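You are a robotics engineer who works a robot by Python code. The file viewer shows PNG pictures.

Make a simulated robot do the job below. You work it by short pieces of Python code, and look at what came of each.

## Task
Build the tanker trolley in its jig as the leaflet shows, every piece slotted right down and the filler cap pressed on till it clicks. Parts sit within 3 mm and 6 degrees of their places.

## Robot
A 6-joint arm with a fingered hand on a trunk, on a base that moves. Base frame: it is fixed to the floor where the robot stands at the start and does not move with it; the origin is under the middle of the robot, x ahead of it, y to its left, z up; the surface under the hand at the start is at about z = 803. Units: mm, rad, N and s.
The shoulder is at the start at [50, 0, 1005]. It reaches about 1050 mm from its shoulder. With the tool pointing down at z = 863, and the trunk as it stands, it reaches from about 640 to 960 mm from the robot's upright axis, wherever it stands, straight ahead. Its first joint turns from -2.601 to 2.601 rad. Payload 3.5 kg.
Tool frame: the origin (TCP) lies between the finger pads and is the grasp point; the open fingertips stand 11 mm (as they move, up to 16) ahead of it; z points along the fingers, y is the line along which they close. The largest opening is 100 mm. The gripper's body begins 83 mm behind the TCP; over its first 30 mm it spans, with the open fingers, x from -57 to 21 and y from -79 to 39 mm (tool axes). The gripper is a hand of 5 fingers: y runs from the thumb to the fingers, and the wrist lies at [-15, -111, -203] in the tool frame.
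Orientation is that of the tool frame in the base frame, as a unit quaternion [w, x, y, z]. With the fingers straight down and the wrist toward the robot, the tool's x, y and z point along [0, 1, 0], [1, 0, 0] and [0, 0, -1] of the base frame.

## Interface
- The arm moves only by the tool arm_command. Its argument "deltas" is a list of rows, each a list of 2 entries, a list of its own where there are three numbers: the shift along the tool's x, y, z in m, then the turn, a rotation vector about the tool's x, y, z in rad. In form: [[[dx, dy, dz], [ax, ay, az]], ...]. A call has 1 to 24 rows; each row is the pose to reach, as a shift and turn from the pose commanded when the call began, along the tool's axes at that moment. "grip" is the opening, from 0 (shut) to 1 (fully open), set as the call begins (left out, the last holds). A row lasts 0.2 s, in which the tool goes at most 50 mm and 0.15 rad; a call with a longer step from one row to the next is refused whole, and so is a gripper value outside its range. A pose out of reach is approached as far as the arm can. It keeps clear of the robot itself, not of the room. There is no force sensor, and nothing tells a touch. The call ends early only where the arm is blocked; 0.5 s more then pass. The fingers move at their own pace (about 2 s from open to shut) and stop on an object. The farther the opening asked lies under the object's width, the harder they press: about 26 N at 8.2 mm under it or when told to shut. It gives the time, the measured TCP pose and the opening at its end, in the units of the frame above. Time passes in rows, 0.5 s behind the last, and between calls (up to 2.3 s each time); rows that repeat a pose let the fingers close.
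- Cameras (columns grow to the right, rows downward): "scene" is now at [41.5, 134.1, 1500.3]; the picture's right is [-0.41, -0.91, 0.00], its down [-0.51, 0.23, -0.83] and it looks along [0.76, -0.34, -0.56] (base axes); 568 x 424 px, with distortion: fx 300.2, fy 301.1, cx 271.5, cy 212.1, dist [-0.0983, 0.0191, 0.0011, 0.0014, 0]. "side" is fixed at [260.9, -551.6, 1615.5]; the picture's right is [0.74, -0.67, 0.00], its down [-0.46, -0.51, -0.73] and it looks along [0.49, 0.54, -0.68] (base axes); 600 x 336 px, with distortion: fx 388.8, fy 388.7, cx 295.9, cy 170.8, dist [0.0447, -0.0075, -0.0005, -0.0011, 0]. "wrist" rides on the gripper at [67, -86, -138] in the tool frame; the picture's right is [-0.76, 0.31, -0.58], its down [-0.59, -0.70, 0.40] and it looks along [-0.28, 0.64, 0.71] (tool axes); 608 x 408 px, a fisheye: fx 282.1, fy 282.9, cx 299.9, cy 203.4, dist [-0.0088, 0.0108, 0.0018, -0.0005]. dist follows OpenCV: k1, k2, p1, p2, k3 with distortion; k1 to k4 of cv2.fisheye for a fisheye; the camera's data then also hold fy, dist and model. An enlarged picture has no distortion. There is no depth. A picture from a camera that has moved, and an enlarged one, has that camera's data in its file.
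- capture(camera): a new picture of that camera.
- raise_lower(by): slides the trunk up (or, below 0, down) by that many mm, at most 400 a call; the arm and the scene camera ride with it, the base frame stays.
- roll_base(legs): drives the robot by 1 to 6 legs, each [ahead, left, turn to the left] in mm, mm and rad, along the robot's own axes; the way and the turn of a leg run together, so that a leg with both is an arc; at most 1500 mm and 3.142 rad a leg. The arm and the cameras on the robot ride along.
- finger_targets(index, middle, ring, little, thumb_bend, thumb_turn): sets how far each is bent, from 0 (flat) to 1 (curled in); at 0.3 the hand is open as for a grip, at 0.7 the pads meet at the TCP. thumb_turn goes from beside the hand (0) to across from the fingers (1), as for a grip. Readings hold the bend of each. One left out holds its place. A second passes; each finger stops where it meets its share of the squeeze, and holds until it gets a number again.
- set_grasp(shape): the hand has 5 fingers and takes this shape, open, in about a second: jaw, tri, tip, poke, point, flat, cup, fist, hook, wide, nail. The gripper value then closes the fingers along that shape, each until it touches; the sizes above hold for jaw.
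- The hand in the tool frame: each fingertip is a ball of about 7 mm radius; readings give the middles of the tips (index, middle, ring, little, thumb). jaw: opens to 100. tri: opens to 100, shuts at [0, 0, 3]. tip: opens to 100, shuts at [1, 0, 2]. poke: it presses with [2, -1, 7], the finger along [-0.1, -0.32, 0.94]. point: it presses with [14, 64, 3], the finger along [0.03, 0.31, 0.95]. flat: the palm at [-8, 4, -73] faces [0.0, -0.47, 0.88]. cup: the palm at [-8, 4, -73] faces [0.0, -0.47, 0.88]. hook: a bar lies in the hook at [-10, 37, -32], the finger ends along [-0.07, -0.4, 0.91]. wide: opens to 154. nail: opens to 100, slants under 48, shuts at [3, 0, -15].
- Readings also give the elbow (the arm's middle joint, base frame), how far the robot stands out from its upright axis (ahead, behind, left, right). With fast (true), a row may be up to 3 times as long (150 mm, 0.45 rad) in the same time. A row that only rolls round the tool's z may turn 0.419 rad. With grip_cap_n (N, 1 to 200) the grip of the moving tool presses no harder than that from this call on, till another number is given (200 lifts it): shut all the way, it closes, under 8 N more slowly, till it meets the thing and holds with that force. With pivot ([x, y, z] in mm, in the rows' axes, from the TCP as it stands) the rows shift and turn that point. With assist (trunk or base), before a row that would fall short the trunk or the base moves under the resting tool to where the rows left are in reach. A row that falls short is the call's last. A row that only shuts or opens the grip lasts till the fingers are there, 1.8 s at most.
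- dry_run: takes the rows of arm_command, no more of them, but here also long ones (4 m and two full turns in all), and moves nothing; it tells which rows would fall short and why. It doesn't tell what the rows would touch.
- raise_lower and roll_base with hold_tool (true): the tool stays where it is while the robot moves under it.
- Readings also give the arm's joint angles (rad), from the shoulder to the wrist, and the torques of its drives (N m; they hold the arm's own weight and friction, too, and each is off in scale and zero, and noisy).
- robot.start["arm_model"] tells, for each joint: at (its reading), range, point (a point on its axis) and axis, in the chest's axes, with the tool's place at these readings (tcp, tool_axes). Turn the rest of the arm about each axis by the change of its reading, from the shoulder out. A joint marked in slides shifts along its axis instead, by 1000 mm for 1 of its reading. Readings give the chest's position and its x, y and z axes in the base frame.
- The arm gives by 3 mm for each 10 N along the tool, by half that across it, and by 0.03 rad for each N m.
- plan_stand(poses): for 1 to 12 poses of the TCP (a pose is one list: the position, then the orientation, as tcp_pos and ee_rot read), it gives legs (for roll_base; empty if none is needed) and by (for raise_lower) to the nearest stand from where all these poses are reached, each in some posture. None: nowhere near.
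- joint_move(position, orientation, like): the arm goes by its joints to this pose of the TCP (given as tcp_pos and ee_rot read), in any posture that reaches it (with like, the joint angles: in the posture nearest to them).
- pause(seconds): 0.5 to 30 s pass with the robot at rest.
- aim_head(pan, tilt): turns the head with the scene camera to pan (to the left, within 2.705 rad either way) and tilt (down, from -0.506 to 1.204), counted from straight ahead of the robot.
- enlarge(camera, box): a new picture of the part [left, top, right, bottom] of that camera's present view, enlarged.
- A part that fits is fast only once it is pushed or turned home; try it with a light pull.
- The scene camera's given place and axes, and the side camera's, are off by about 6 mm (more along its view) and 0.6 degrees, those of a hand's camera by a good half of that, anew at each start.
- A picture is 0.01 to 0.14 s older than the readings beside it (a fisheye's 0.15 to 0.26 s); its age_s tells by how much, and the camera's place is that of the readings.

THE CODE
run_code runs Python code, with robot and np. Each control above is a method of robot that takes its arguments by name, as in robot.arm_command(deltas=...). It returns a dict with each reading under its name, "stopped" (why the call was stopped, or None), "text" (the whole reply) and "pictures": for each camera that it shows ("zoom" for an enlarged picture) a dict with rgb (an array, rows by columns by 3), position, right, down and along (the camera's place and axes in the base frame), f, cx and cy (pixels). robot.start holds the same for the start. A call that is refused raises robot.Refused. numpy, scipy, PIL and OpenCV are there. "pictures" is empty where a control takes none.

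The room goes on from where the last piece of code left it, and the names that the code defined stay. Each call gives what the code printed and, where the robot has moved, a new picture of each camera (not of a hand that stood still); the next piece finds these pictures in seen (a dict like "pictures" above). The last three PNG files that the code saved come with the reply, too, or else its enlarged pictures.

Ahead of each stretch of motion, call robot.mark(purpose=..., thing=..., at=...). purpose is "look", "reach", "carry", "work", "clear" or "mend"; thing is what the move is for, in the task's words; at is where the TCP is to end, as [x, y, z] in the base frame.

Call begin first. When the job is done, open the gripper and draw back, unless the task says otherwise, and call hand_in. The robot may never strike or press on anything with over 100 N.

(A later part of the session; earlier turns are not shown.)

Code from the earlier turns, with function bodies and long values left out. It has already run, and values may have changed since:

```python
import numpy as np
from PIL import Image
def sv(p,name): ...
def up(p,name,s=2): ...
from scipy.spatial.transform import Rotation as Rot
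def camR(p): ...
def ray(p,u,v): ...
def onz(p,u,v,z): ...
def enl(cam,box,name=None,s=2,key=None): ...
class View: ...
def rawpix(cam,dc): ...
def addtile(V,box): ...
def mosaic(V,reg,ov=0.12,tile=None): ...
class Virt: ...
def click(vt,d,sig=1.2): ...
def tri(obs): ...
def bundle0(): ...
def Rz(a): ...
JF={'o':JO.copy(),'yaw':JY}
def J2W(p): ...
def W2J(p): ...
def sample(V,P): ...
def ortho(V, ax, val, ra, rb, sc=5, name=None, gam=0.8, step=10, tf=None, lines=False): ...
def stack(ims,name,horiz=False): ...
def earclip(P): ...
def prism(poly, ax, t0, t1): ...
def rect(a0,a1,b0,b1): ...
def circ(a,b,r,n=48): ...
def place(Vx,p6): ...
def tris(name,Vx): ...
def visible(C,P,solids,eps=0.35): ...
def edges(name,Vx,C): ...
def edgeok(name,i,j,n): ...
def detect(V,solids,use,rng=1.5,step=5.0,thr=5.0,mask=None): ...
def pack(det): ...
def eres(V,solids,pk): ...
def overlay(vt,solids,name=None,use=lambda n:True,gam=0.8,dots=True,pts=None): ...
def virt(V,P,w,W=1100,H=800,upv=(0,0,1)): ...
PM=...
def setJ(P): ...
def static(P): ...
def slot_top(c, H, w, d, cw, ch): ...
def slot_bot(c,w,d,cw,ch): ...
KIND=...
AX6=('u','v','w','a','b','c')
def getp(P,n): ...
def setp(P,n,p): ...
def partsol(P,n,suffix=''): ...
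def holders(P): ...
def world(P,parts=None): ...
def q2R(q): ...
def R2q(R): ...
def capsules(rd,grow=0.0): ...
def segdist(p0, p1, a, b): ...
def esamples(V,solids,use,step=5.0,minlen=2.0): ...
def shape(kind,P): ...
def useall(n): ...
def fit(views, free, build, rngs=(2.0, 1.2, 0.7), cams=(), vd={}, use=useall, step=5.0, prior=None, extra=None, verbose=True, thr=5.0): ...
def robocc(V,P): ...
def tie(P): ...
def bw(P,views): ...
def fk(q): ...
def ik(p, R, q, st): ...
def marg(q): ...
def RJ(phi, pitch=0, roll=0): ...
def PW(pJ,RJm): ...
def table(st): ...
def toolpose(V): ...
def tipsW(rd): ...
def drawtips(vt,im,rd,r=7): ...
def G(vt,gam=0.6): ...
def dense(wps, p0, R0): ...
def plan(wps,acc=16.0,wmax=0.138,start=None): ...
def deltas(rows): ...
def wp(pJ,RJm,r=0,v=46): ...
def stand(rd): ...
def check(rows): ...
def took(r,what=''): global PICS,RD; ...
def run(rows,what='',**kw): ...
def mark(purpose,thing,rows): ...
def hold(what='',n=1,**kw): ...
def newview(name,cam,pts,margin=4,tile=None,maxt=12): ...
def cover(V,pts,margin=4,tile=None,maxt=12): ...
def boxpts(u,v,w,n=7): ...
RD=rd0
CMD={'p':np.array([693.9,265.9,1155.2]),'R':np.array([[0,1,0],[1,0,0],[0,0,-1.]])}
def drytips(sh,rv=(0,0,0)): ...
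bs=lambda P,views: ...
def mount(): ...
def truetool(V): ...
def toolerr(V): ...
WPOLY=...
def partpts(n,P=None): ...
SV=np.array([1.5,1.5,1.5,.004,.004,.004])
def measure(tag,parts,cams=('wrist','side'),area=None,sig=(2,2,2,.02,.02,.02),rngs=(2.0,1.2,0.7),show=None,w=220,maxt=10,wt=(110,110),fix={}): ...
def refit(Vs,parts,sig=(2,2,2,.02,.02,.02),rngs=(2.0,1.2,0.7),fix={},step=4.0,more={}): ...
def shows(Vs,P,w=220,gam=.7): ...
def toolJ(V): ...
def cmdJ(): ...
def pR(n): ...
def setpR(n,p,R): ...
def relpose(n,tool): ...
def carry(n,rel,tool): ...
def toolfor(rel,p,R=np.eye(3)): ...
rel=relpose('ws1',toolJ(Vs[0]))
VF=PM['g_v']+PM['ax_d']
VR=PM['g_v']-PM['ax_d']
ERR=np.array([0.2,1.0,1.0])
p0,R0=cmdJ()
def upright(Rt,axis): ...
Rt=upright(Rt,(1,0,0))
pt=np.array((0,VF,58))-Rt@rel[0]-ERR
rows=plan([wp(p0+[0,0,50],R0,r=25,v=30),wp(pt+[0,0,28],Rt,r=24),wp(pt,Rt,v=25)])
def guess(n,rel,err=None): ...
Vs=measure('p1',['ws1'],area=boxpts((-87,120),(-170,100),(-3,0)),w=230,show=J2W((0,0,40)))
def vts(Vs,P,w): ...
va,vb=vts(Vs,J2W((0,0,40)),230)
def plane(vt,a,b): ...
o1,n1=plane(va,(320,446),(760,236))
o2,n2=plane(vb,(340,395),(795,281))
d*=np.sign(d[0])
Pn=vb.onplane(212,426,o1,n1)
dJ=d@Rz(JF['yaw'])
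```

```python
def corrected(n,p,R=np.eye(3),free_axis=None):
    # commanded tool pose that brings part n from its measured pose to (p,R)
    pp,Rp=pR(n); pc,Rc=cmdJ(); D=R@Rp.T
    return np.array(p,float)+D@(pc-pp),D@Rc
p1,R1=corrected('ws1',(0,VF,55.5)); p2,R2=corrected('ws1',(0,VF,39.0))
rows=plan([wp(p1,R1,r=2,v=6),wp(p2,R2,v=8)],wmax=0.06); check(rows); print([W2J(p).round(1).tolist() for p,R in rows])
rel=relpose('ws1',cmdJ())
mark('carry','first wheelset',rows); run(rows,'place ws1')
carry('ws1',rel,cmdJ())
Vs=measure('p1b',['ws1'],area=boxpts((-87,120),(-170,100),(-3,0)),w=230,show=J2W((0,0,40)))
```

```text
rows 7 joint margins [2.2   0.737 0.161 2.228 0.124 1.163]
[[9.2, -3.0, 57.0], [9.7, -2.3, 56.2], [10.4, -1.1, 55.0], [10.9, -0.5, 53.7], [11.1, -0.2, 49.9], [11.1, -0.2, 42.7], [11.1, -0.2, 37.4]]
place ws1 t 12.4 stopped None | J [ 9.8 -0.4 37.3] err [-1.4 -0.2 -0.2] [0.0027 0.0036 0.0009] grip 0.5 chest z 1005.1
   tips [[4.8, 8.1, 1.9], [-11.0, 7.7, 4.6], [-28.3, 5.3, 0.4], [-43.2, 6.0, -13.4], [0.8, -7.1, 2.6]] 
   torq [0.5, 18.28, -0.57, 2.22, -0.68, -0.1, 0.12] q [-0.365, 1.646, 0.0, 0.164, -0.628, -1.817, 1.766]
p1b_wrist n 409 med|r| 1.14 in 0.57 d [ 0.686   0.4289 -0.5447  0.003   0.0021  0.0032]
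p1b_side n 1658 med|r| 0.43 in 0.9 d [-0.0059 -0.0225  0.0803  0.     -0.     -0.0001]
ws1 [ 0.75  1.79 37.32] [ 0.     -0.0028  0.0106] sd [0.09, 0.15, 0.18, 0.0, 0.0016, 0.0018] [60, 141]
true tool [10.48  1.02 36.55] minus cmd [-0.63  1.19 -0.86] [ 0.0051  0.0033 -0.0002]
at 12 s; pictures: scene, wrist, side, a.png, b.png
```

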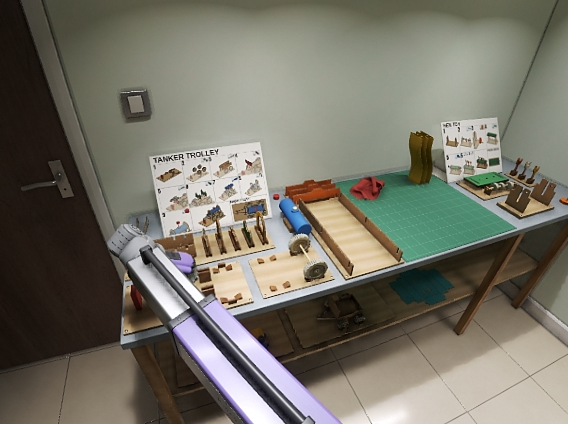

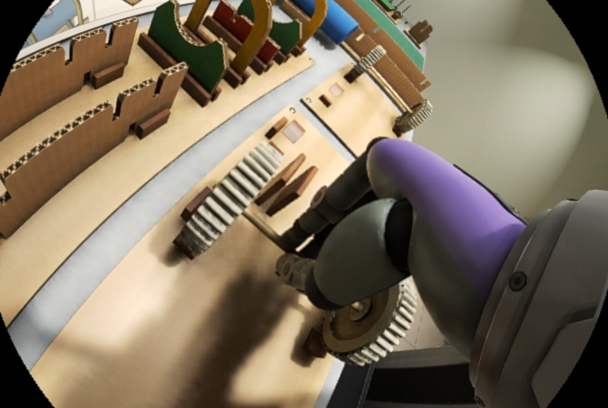

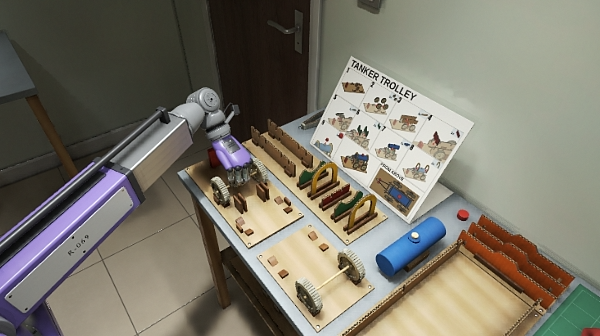

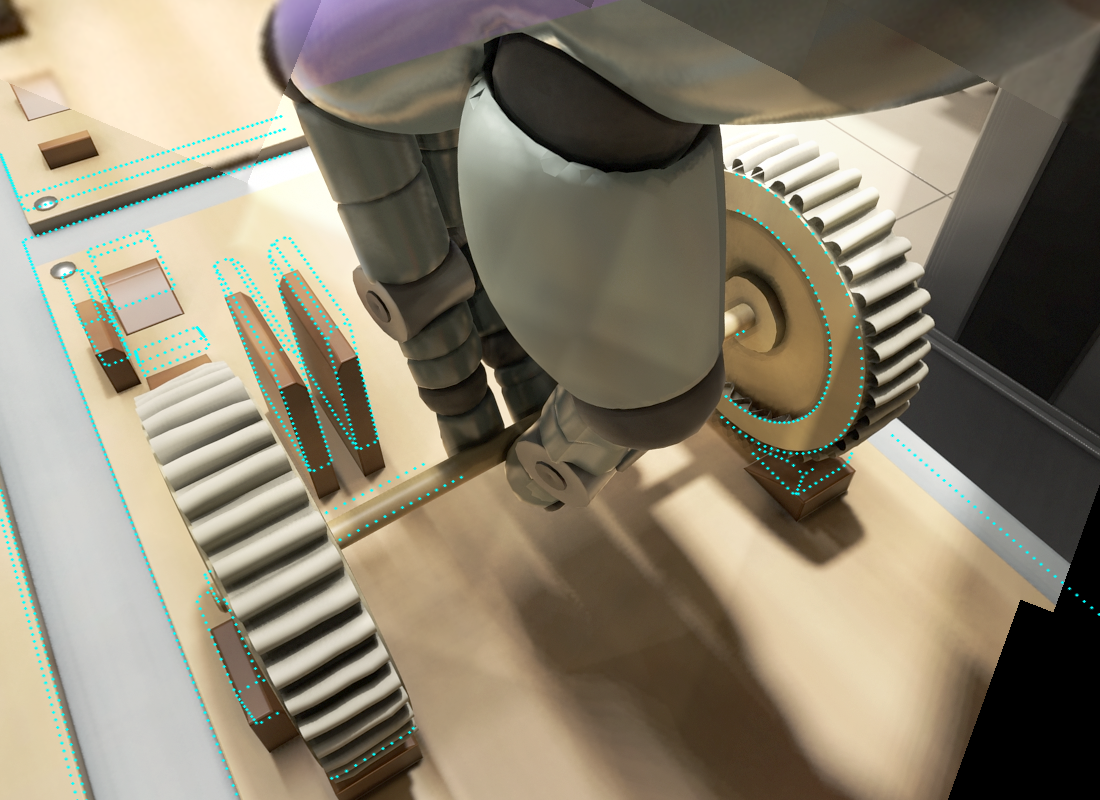

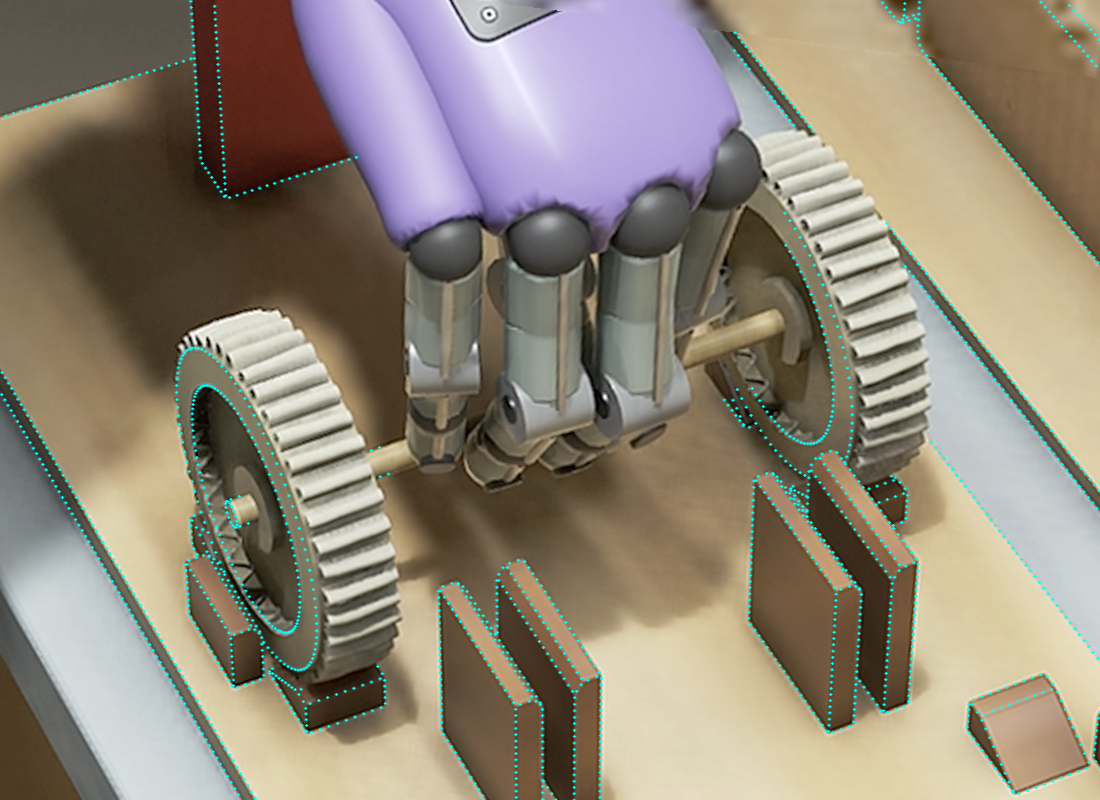

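```python
print(Vs[0].full['age_s'],Vs[0].pos,seen['wrist']['position'],seen['wrist']['age_s'])
r=robot.capture(camera='wrist'); print(r['text']); p=r['pictures']['wrist']; print(p['position'],p['age_s'],np.abs(p['rgb'].astype(int)-Vs[0].full['rgb']).mean(),np.abs(seen['wrist']['rgb'].astype(int)-Vs[0].full['rgb']).mean())
Vs2=measure('p1c',['ws1'],area=boxpts((-87,120),(-170,100),(-3,0)),w=230,show=J2W((0,0,40)))
```

```text
0.254 [733.1 211.6 984.5] [733.1 211.6 984.5] 0.254
taken
[733.1 211.6 984.5] 0.254 2.9318509201926384 1.1497597394220846
p1c_wrist n 407 med|r| 1.15 in 0.56 d [ 0.7472  0.6915 -0.1547  0.0018  0.0027  0.0011]
p1c_side n 1659 med|r| 0.43 in 0.9 d [-0.0049 -0.0227  0.0816 -0.      0.     -0.0001]
ws1 [ 0.93  2.44 36.64] [0.     0.0054 0.0229] sd [0.09, 0.16, 0.18, 0.0, 0.0016, 0.0016] [64, 141]
true tool [10.18  0.7  36.34] minus cmd [-0.93  0.87 -1.07] [ 0.0045  0.0015 -0.0004]
at 12 s; pictures: a.png, b.png
```

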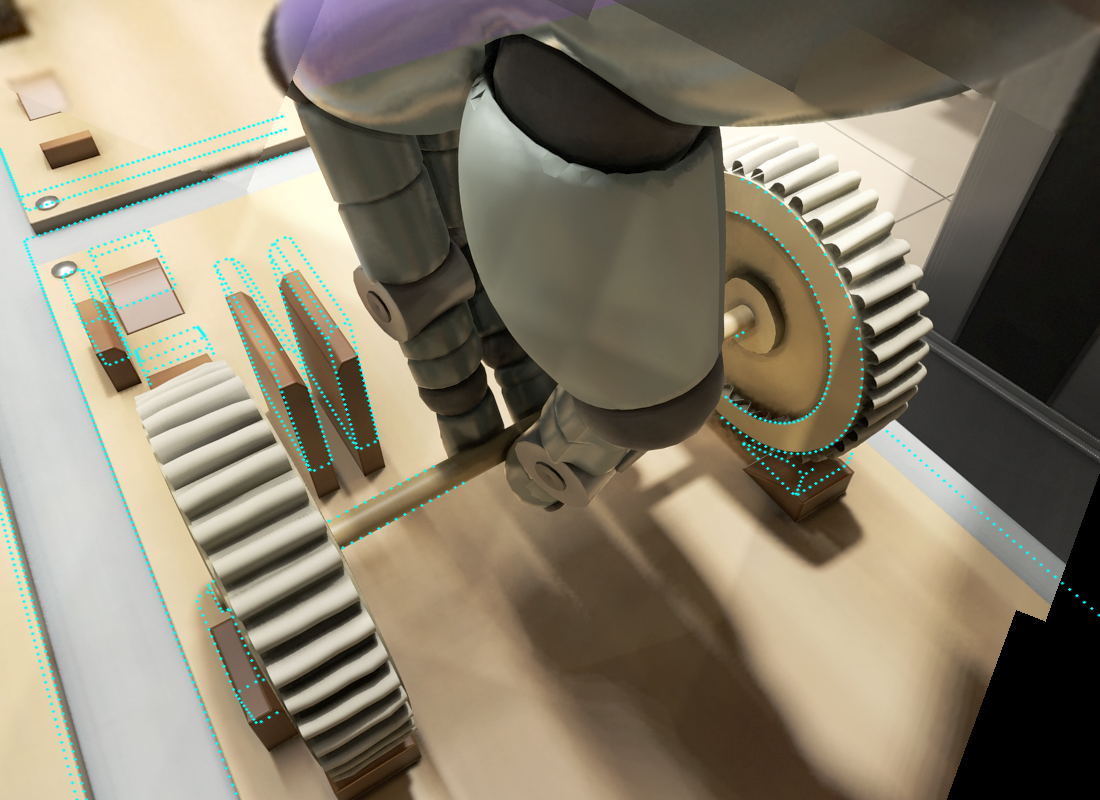

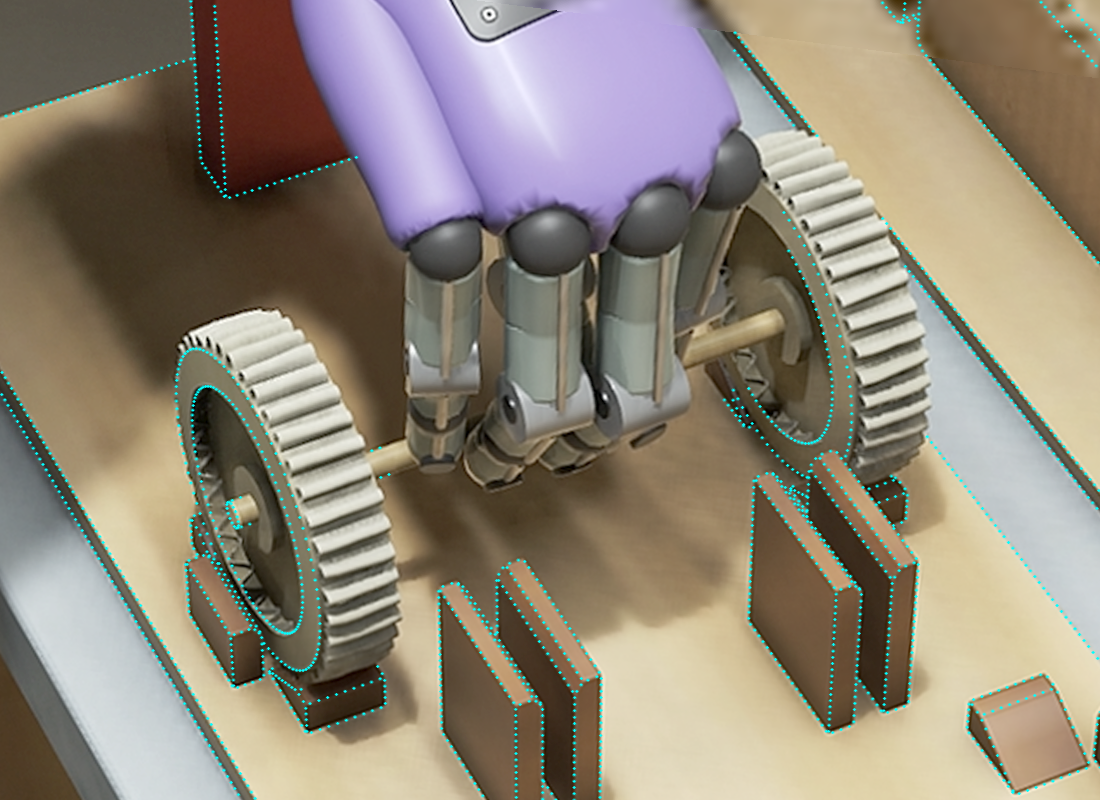

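```python
p0,R0=cmdJ()
rows=plan([wp(p0+[0,0,55],R0,r=30,v=35),wp((3,PM['ws2.v'],100),RJ(-90))]); check(rows)
mark('clear','first wheelset',rows[1][0]); hold('open',grip=0.3)
mark('reach','second wheelset',rows); run(rows,'pre ws2')
took(robot.set_grasp(shape='tri'),'tri'); print(RD['bend'])
setp(PM,'ws1',[0,VF,38.7,0,0,0])
Vs=measure('pre2',['ws1'],cams=('side','scene'),w=230,show=J2W((0,0,40)))
V=newview('pre2h','side',boxpts((-60,60),(-450,-300),(60,200)))
vt=virt(V,CMD['p']+[0,0,30],260); Image.fromarray(drawtips(vt,G(vt,.7),RD)).save('c.png')
```

```text
rows 13 joint margins [2.2   0.655 0.113 2.204 0.135 1.238]
open t 14.0 stopped None | J [ 9.7 -0.4 37.7] err [-1.5 -0.2  0.2] [0.0027 0.0036 0.0009] grip 29.1 chest z 1005.1
   tips [[5.4, 22.3, 4.1], [-11.2, 22.4, 3.9], [-28.2, 22.3, 0.1], [-43.5, 23.8, -10.6], [-0.4, -23.5, 2.7]] 
   torq [0.37, 17.96, -0.49, 2.44, -0.68, -0.17, 0.06] q [-0.365, 1.648, 0.0, 0.164, -0.628, -1.819, 1.766]
pre ws2 t 17.7 stopped None | J [   2.5 -380.8   99.8] err [-0.5  0.6 -0.2] [0.     0.     0.0026] grip 29.2 chest z 1004.8
   tips [[5.4, 22.3, 4.1], [-11.2, 22.4, 3.9], [-28.2, 22.3, 0.1], [-43.5, 23.8, -10.6], [-0.4, -23.5, 2.7]] 
   torq [0.13, 16.97, -0.57, 5.33, -0.72, 0.15, 0.07] q [0.25, 1.756, 0.0, 0.124, -0.635, -1.618, 1.325]
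tri t 18.6 stopped None | J [   2.5 -380.9   99.9] err [-0.5  0.5 -0.1] [0.002  0.0001 0.0006] grip 99.8 chest z 1004.8
   tips [[8.6, 54.3, 0.4], [-8.7, 55.6, 4.6], [-24.2, -14.9, -34.5], [-34.3, -14.8, -44.2], [-0.5, -56.7, 3.2]] 
   torq [0.39, 17.33, -0.49, 5.07, -0.69, 0.21, 0.05] q [0.25, 1.756, 0.0, 0.124, -0.635, -1.618, 1.325]
[0.31, 0.31, 0.9, 0.93, 0.3, 0.99]
pre2_side n 80 med|r| 0.18 in 1.0 d [-0.0013  0.0001 -0.0014  0.      0.      0.    ]
pre2_scene n 1209 med|r| 0.34 in 0.9 d [ 0.0325 -0.1754  0.3144  0.0002  0.0001 -0.    ]
ws1 [ 0.21  0.18 38.3 ] [ 0.     -0.0017 -0.0006] sd [0.75, 0.09, 0.77, 0.0, 0.0016, 0.0011] [0, 219]
at 19 s; pictures: scene, wrist, side, a.png, b.png, c.png
```

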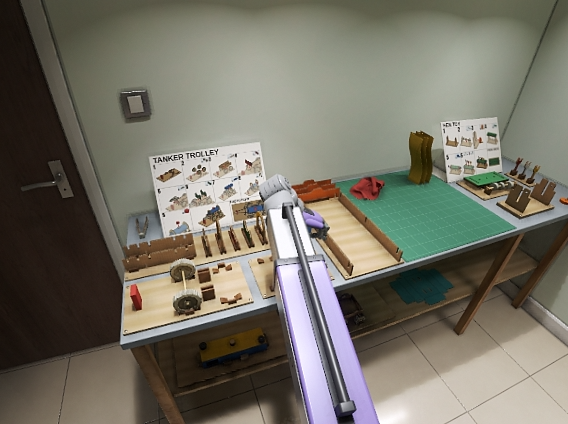

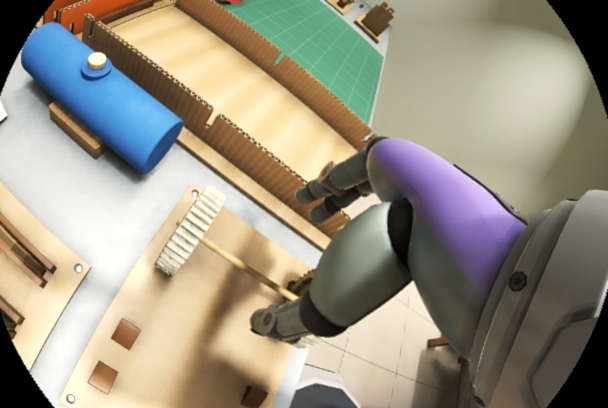

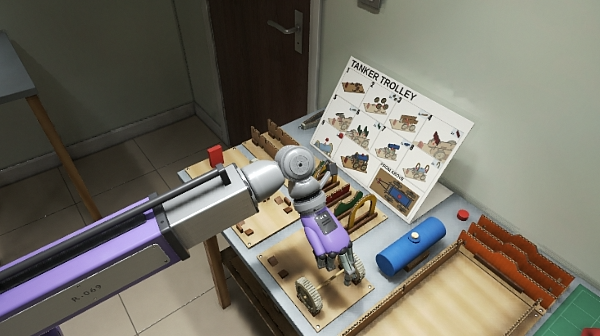

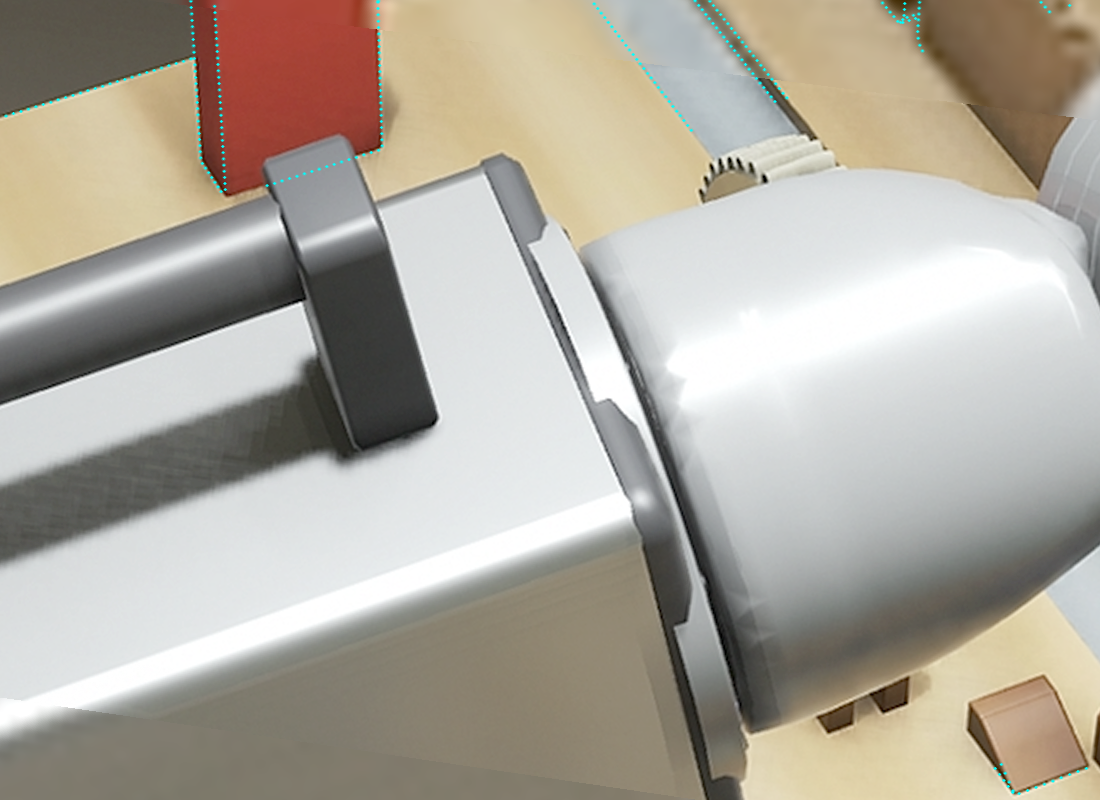

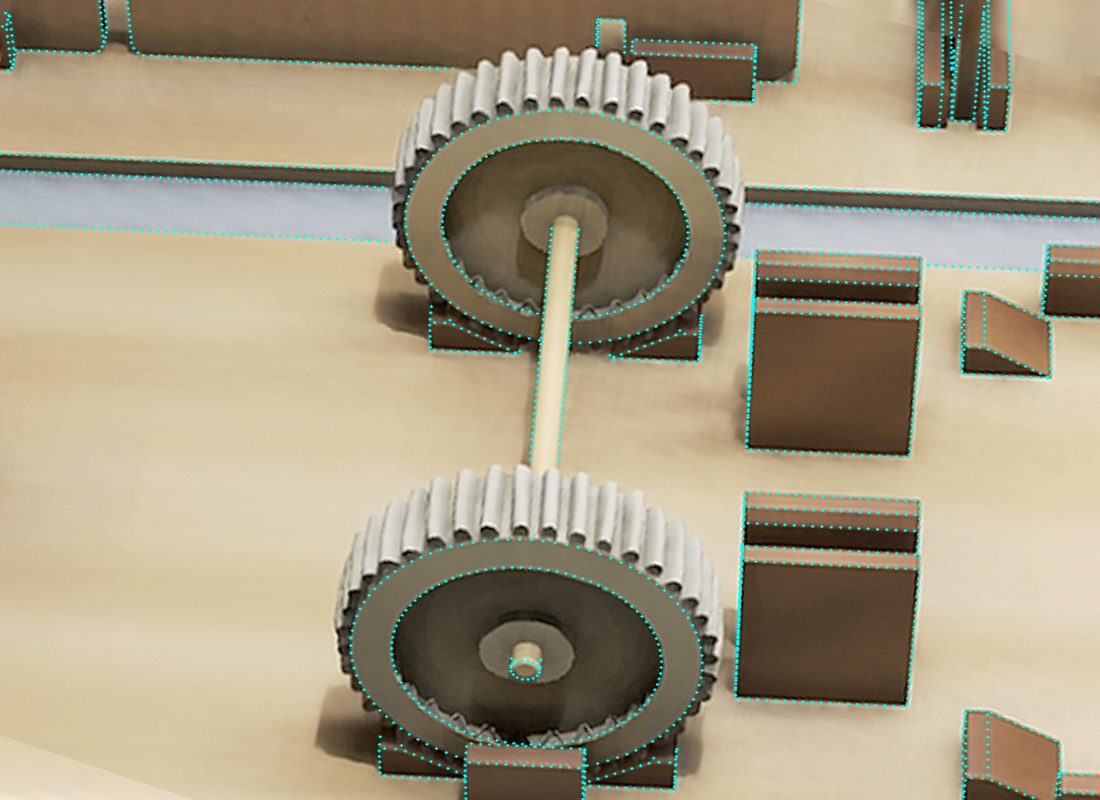

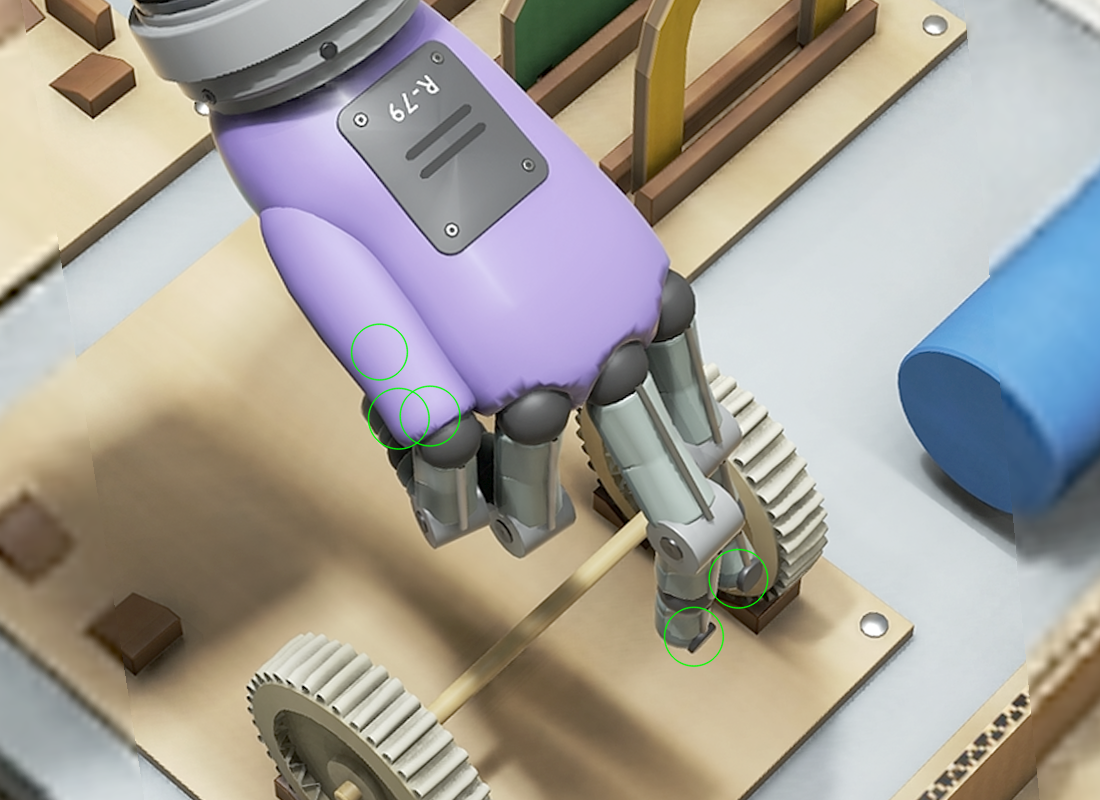

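```python
PM['w_al']=72.0
rows=plan([wp((6,PM['ws2.v']-0.3,PM['ws2.w']+0.7),RJ(-90),v=16)]); check(rows)
mark('reach','second wheelset',rows); run(rows,'at ws2',grip=0.28)
hold('close',grip=0.0,grip_cap_n=12)
Vs=measure('g2',['ws2'],cams=('wrist',),area=boxpts((-85,150),(-440,-250),(-3,0)),w=160,show=CMD['p'])
rel=relpose('ws2',cmdJ()); print(rel)
```

```text
rows 5 joint margins [2.314 0.668 0.118 2.225 0.4   1.611]
at ws2 t 20.1 stopped None | J [   7.3 -381.    37.5] err [1.3 0.7 1. ] [0.002  0.0001 0.0026] grip 31.6 chest z 1004.8
   tips [[8.5, 21.5, 3.3], [-9.2, 22.4, 4.5], [-25.2, -17.0, -40.3], [-32.7, -16.5, -47.7], [-0.5, -26.2, 3.4]] 
   torq [0.26, 17.58, -0.51, 2.14, -0.63, 0.12, 0.04] q [0.248, 1.649, 0.0, 0.119, -0.634, -1.532, 1.389]
close t 21.9 stopped None | J [   7.2 -381.1   37.7] err [1.2 0.7 1.2] [0.002  0.0001 0.0026] grip 4.5 chest z 1004.8
   tips [[7.7, 11.7, 2.9], [-8.1, 1.4, 2.8], [-23.3, -17.2, -42.0], [-33.0, -16.3, -50.7], [1.5, -4.4, 1.3]] 
   torq [0.37, 17.43, -0.48, 2.47, -0.76, 0.16, 0.08] q [0.25, 1.649, 0.0, 0.119, -0.634, -1.532, 1.388]
g2_wrist n 109 med|r| 0.33 in 0.77 d [ 0.1827 -1.1236 -2.3698  0.0003 -0.0006  0.0004]
ws2 [  -0.8  -380.94   35.08] [ 0.      0.0061 -0.006 ] sd [1.32, 0.71, 1.21, 0.0, 0.0115, 0.0074] [30]
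true tool [   6.84 -380.16   38.59] minus cmd [0.84 1.62 2.13] [0.0016 0.0012 0.0016]
(array([-6.80241281, -0.83257159,  1.38357732]), array([[ 0.99996342,  0.00599576,  0.00610015],
       [ 0.00599576, -0.99998203,  0.00001829],
       [ 0.00610015,  0.00001829, -0.99998139]]))
at 22 s; pictures: scene, wrist, side, a.png
```

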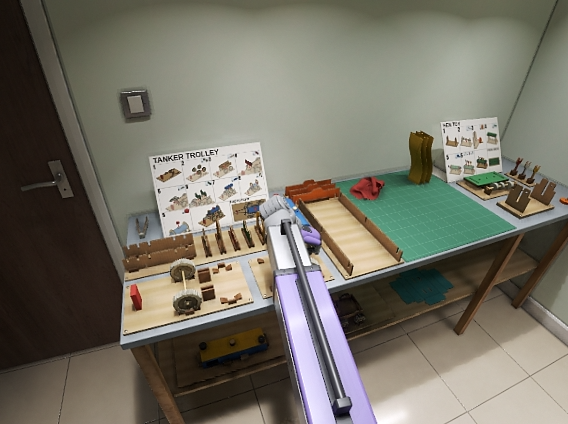

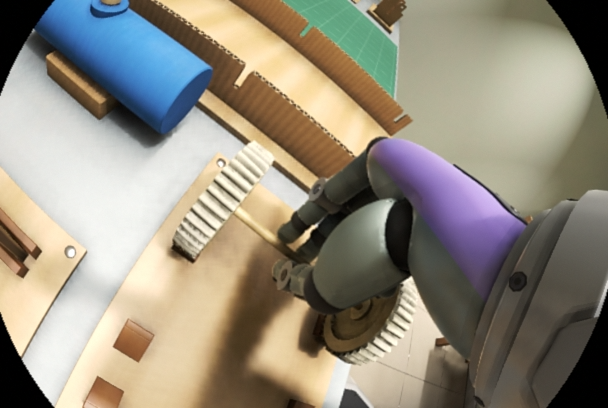

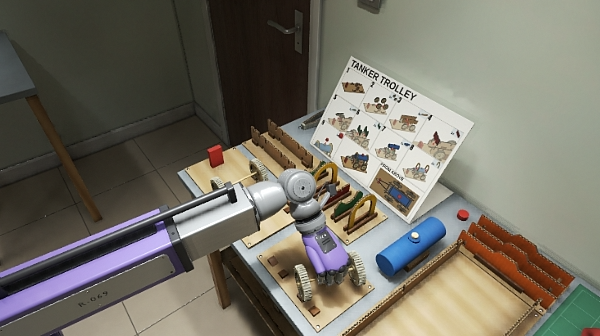

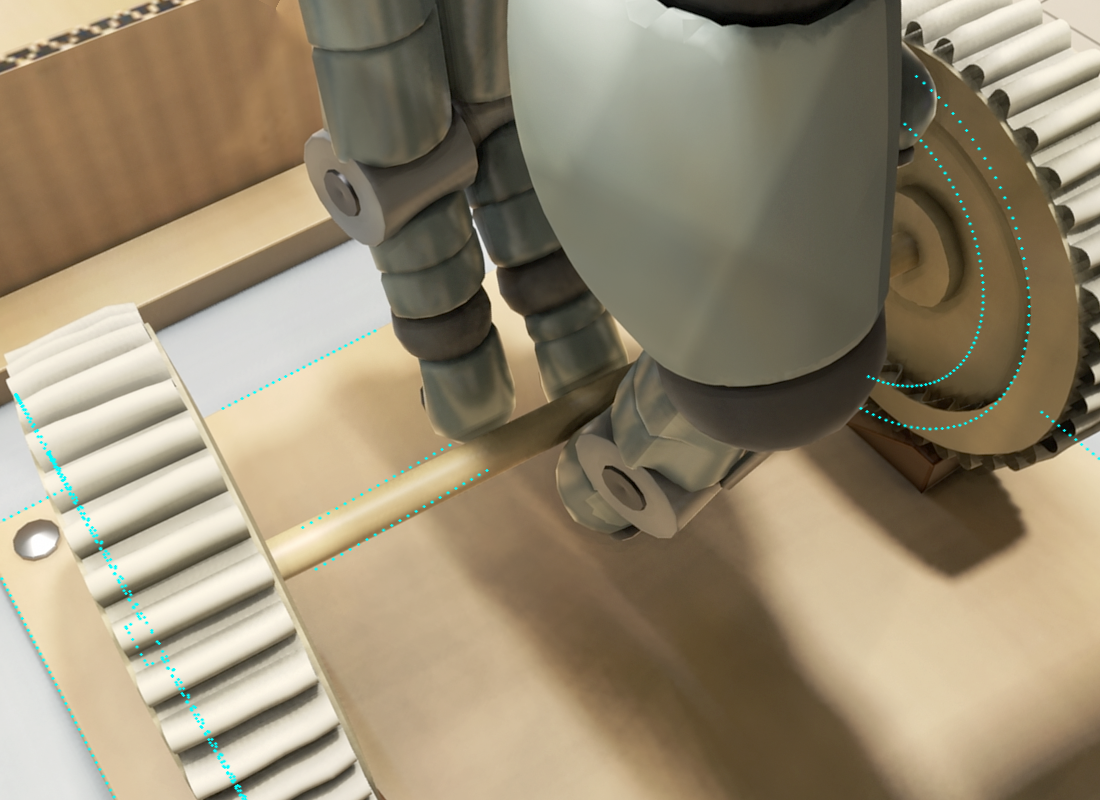

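```python
V=newview('g2s','side',boxpts((-90,90),(-450,-290),(0,120)))
vt=virt(V,J2W((0,-370,45)),220); Image.fromarray(drawtips(vt,overlay(vt,world(PM),use=useall,gam=.7),RD)).save('a.png')
V2=newview('g2c','scene',boxpts((-90,90),(-450,-290),(0,120)))
vt2=virt(V2,J2W((0,-370,45)),220); Image.fromarray(drawtips(vt2,overlay(vt2,world(PM),use=useall,gam=.7),RD)).save('b.png')
print(RD['bend'])
```

```text
[0.67, 0.72, 0.95, 0.97, 0.72, 1.0]
at 22 s; pictures: a.png, b.png
```

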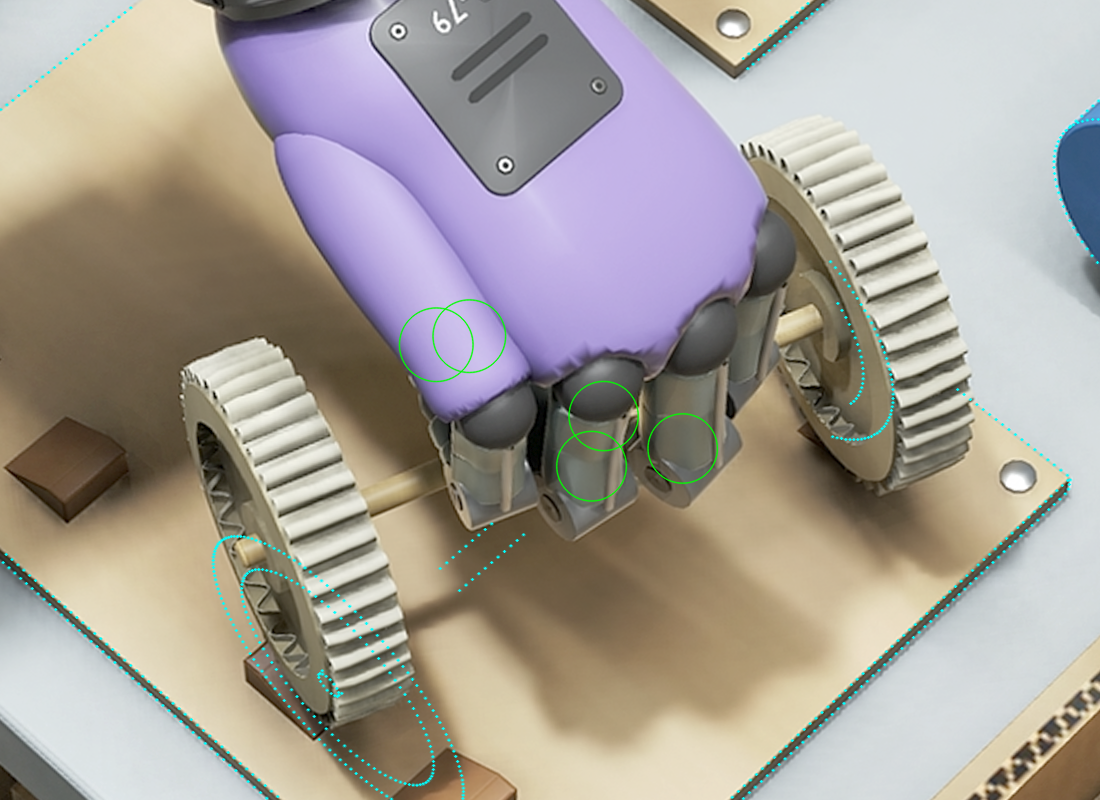

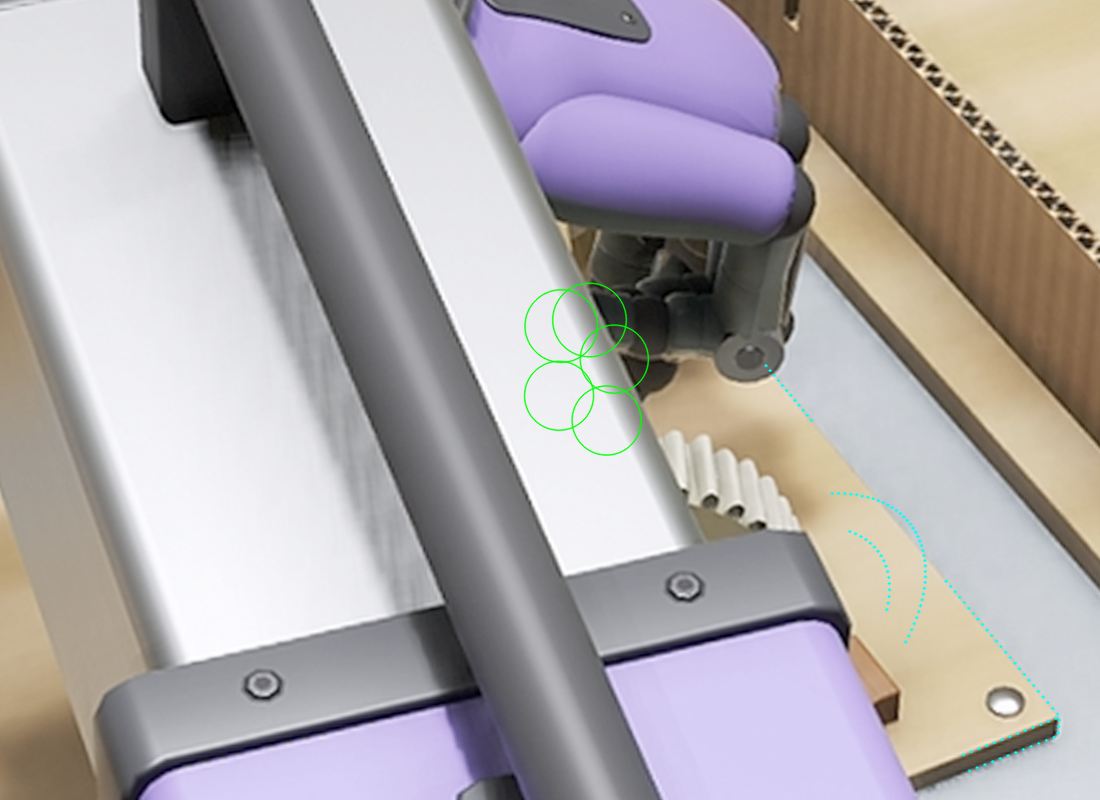

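```python
p0,R0=cmdJ()
rows=plan([wp(p0+[0,0,22],R0,v=10)]); rows+=[rows[-1]]
mark('carry','second wheelset',rows); run(rows,'lift ws2'); print(RD['bend'])
setp(PM,'ws2',[-0.5,-378,60,0,0,-0.35])
pts=np.r_[partpts('ws2'),boxpts((-85,150),(-440,-250),(-3,0))]
Vw=newview('l2w','wrist',pts,tile=(110,110),maxt=10); Vw.poly=WPOLY; Vsd=newview('l2s','side',partpts('ws2'),margin=10); Vs=[Vw,Vsd]
va,vb=vts(Vs,J2W((0,-378,55)),230)
for vt,nm in((va,'a.png'),(vb,'b.png')): Image.fromarray(drawtips(vt,overlay(vt,world(PM),use=useall,gam=.7),RD)).save(nm)
```

```text
lift ws2 t 23.2 stopped None | J [   6.8 -381.    58.4] err [ 0.8  0.8 -0.1] [0.002  0.0001 0.0026] grip 3.2 chest z 1004.8
   tips [[6.7, 10.9, 3.1], [-9.2, 0.6, 2.0], [-23.3, -19.2, -54.4], [-32.3, -17.1, -62.4], [2.9, 0.1, 0.2]] 
   torq [0.16, 17.29, -0.66, 3.66, -0.69, 0.15, 0.07] q [0.25, 1.686, 0.0, 0.12, -0.634, -1.562, 1.365]
[0.68, 0.73, 1.0, 1.0, 0.74, 1.0]
at 23 s; pictures: scene, wrist, side, a.png, b.png
```

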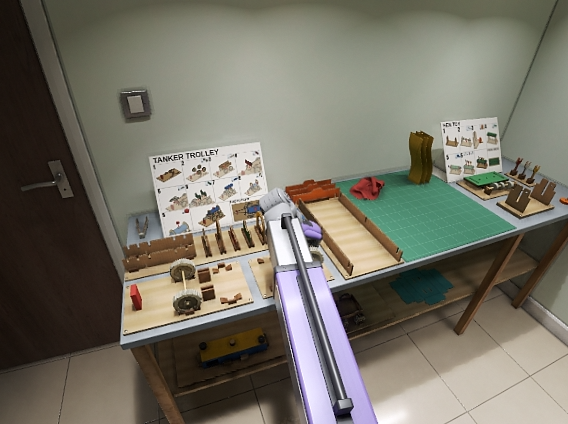

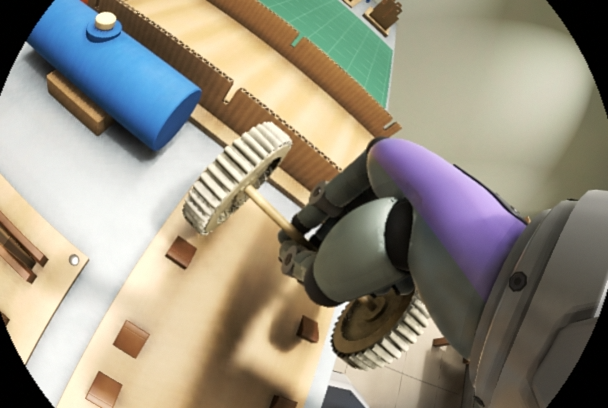

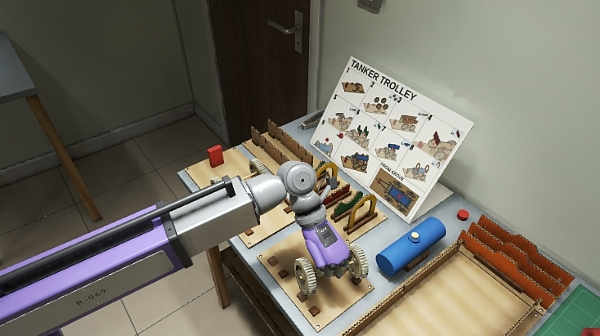

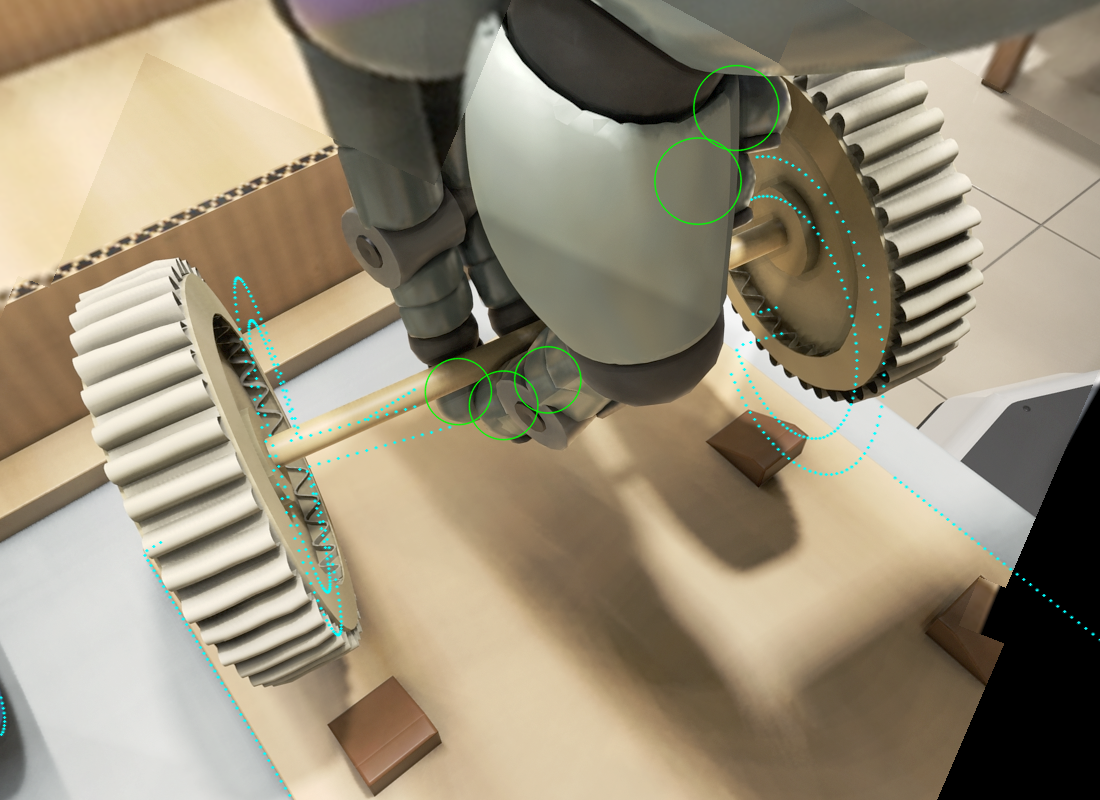

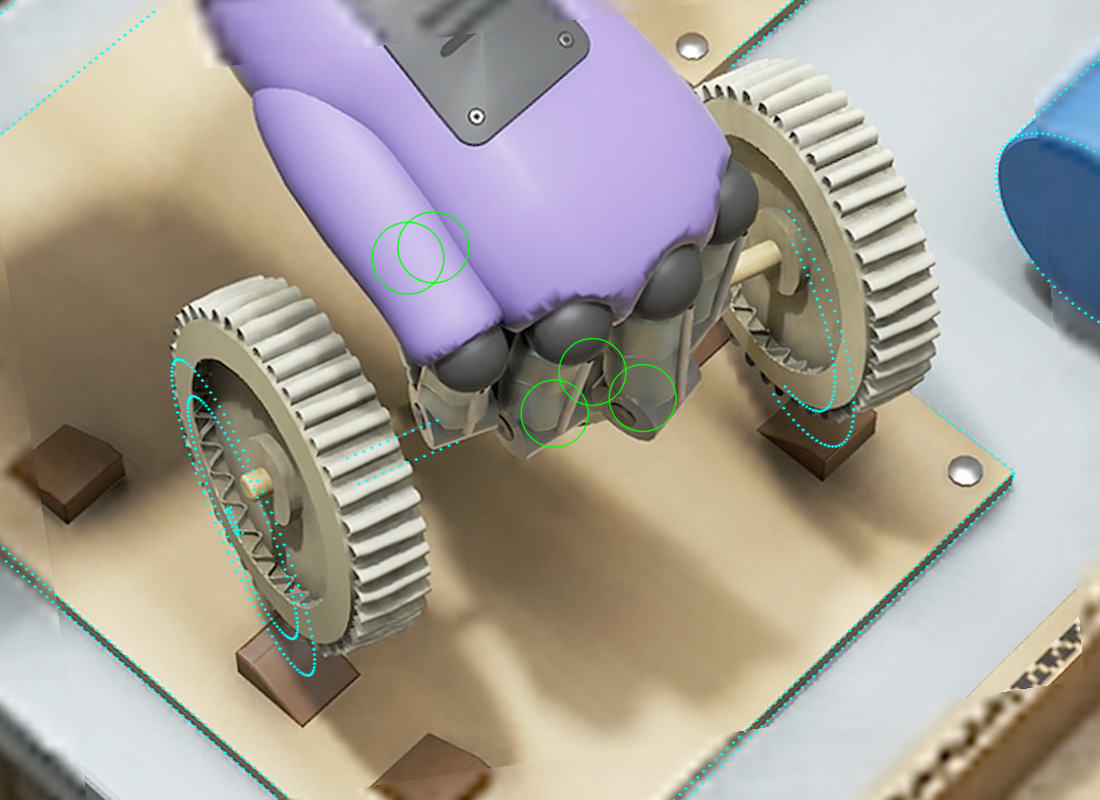

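```python
o1,n1=plane(va,(275,449),(770,236)); o2,n2=plane(vb,(250,485),(765,257)); d=np.cross(n1,n2); d/=np.linalg.norm(d); d*=np.sign(d[0])
Pn=vb.onplane(250,485,o1,n1); dJ=d@Rz(JF['yaw']); print(W2J(Pn),dJ)
setp(PM,'ws2',list(W2J(Pn+d*72))+[0,-dJ[2],dJ[1]])
refit(Vs,['ws2'],sig=(4,4,4,.05,.05,.05),rngs=(3,2,1.2,.7)); shows(Vs,J2W((0,-378,55)),230); print(relpose('ws2',toolJ(Vs[0])))
```

```text
[ -68.47135815 -360.87208732   83.28705626] [ 0.95961716 -0.25547425 -0.11776163]
l2w n 278 med|r| 0.72 in 0.65 d [-0.1077  0.9924 -1.5214 -0.0004  0.0014 -0.002 ]
l2s n 263 med|r| 0.69 in 0.77 d [ 0.0064  0.0057  0.0161 -0.      0.      0.    ]
ws2 [   0.88 -378.66   73.44] [ 0.      0.118  -0.2553] sd [0.07, 0.09, 0.11, 0.0, 0.0012, 0.001] [144, 144]
true tool [   6.3  -379.93   60.37] minus cmd [0.3  1.85 1.91] [-0.0003 -0.0017  0.0006]
(array([ -5.40285888,  -1.26882709, -13.08075234]), array([[ 0.9603471 ,  0.25254904,  0.11812044],
       [ 0.25253785, -0.96746586,  0.01531137],
       [ 0.11814437,  0.01512565, -0.99288122]]))
at 23 s; pictures: a.png, b.png
```

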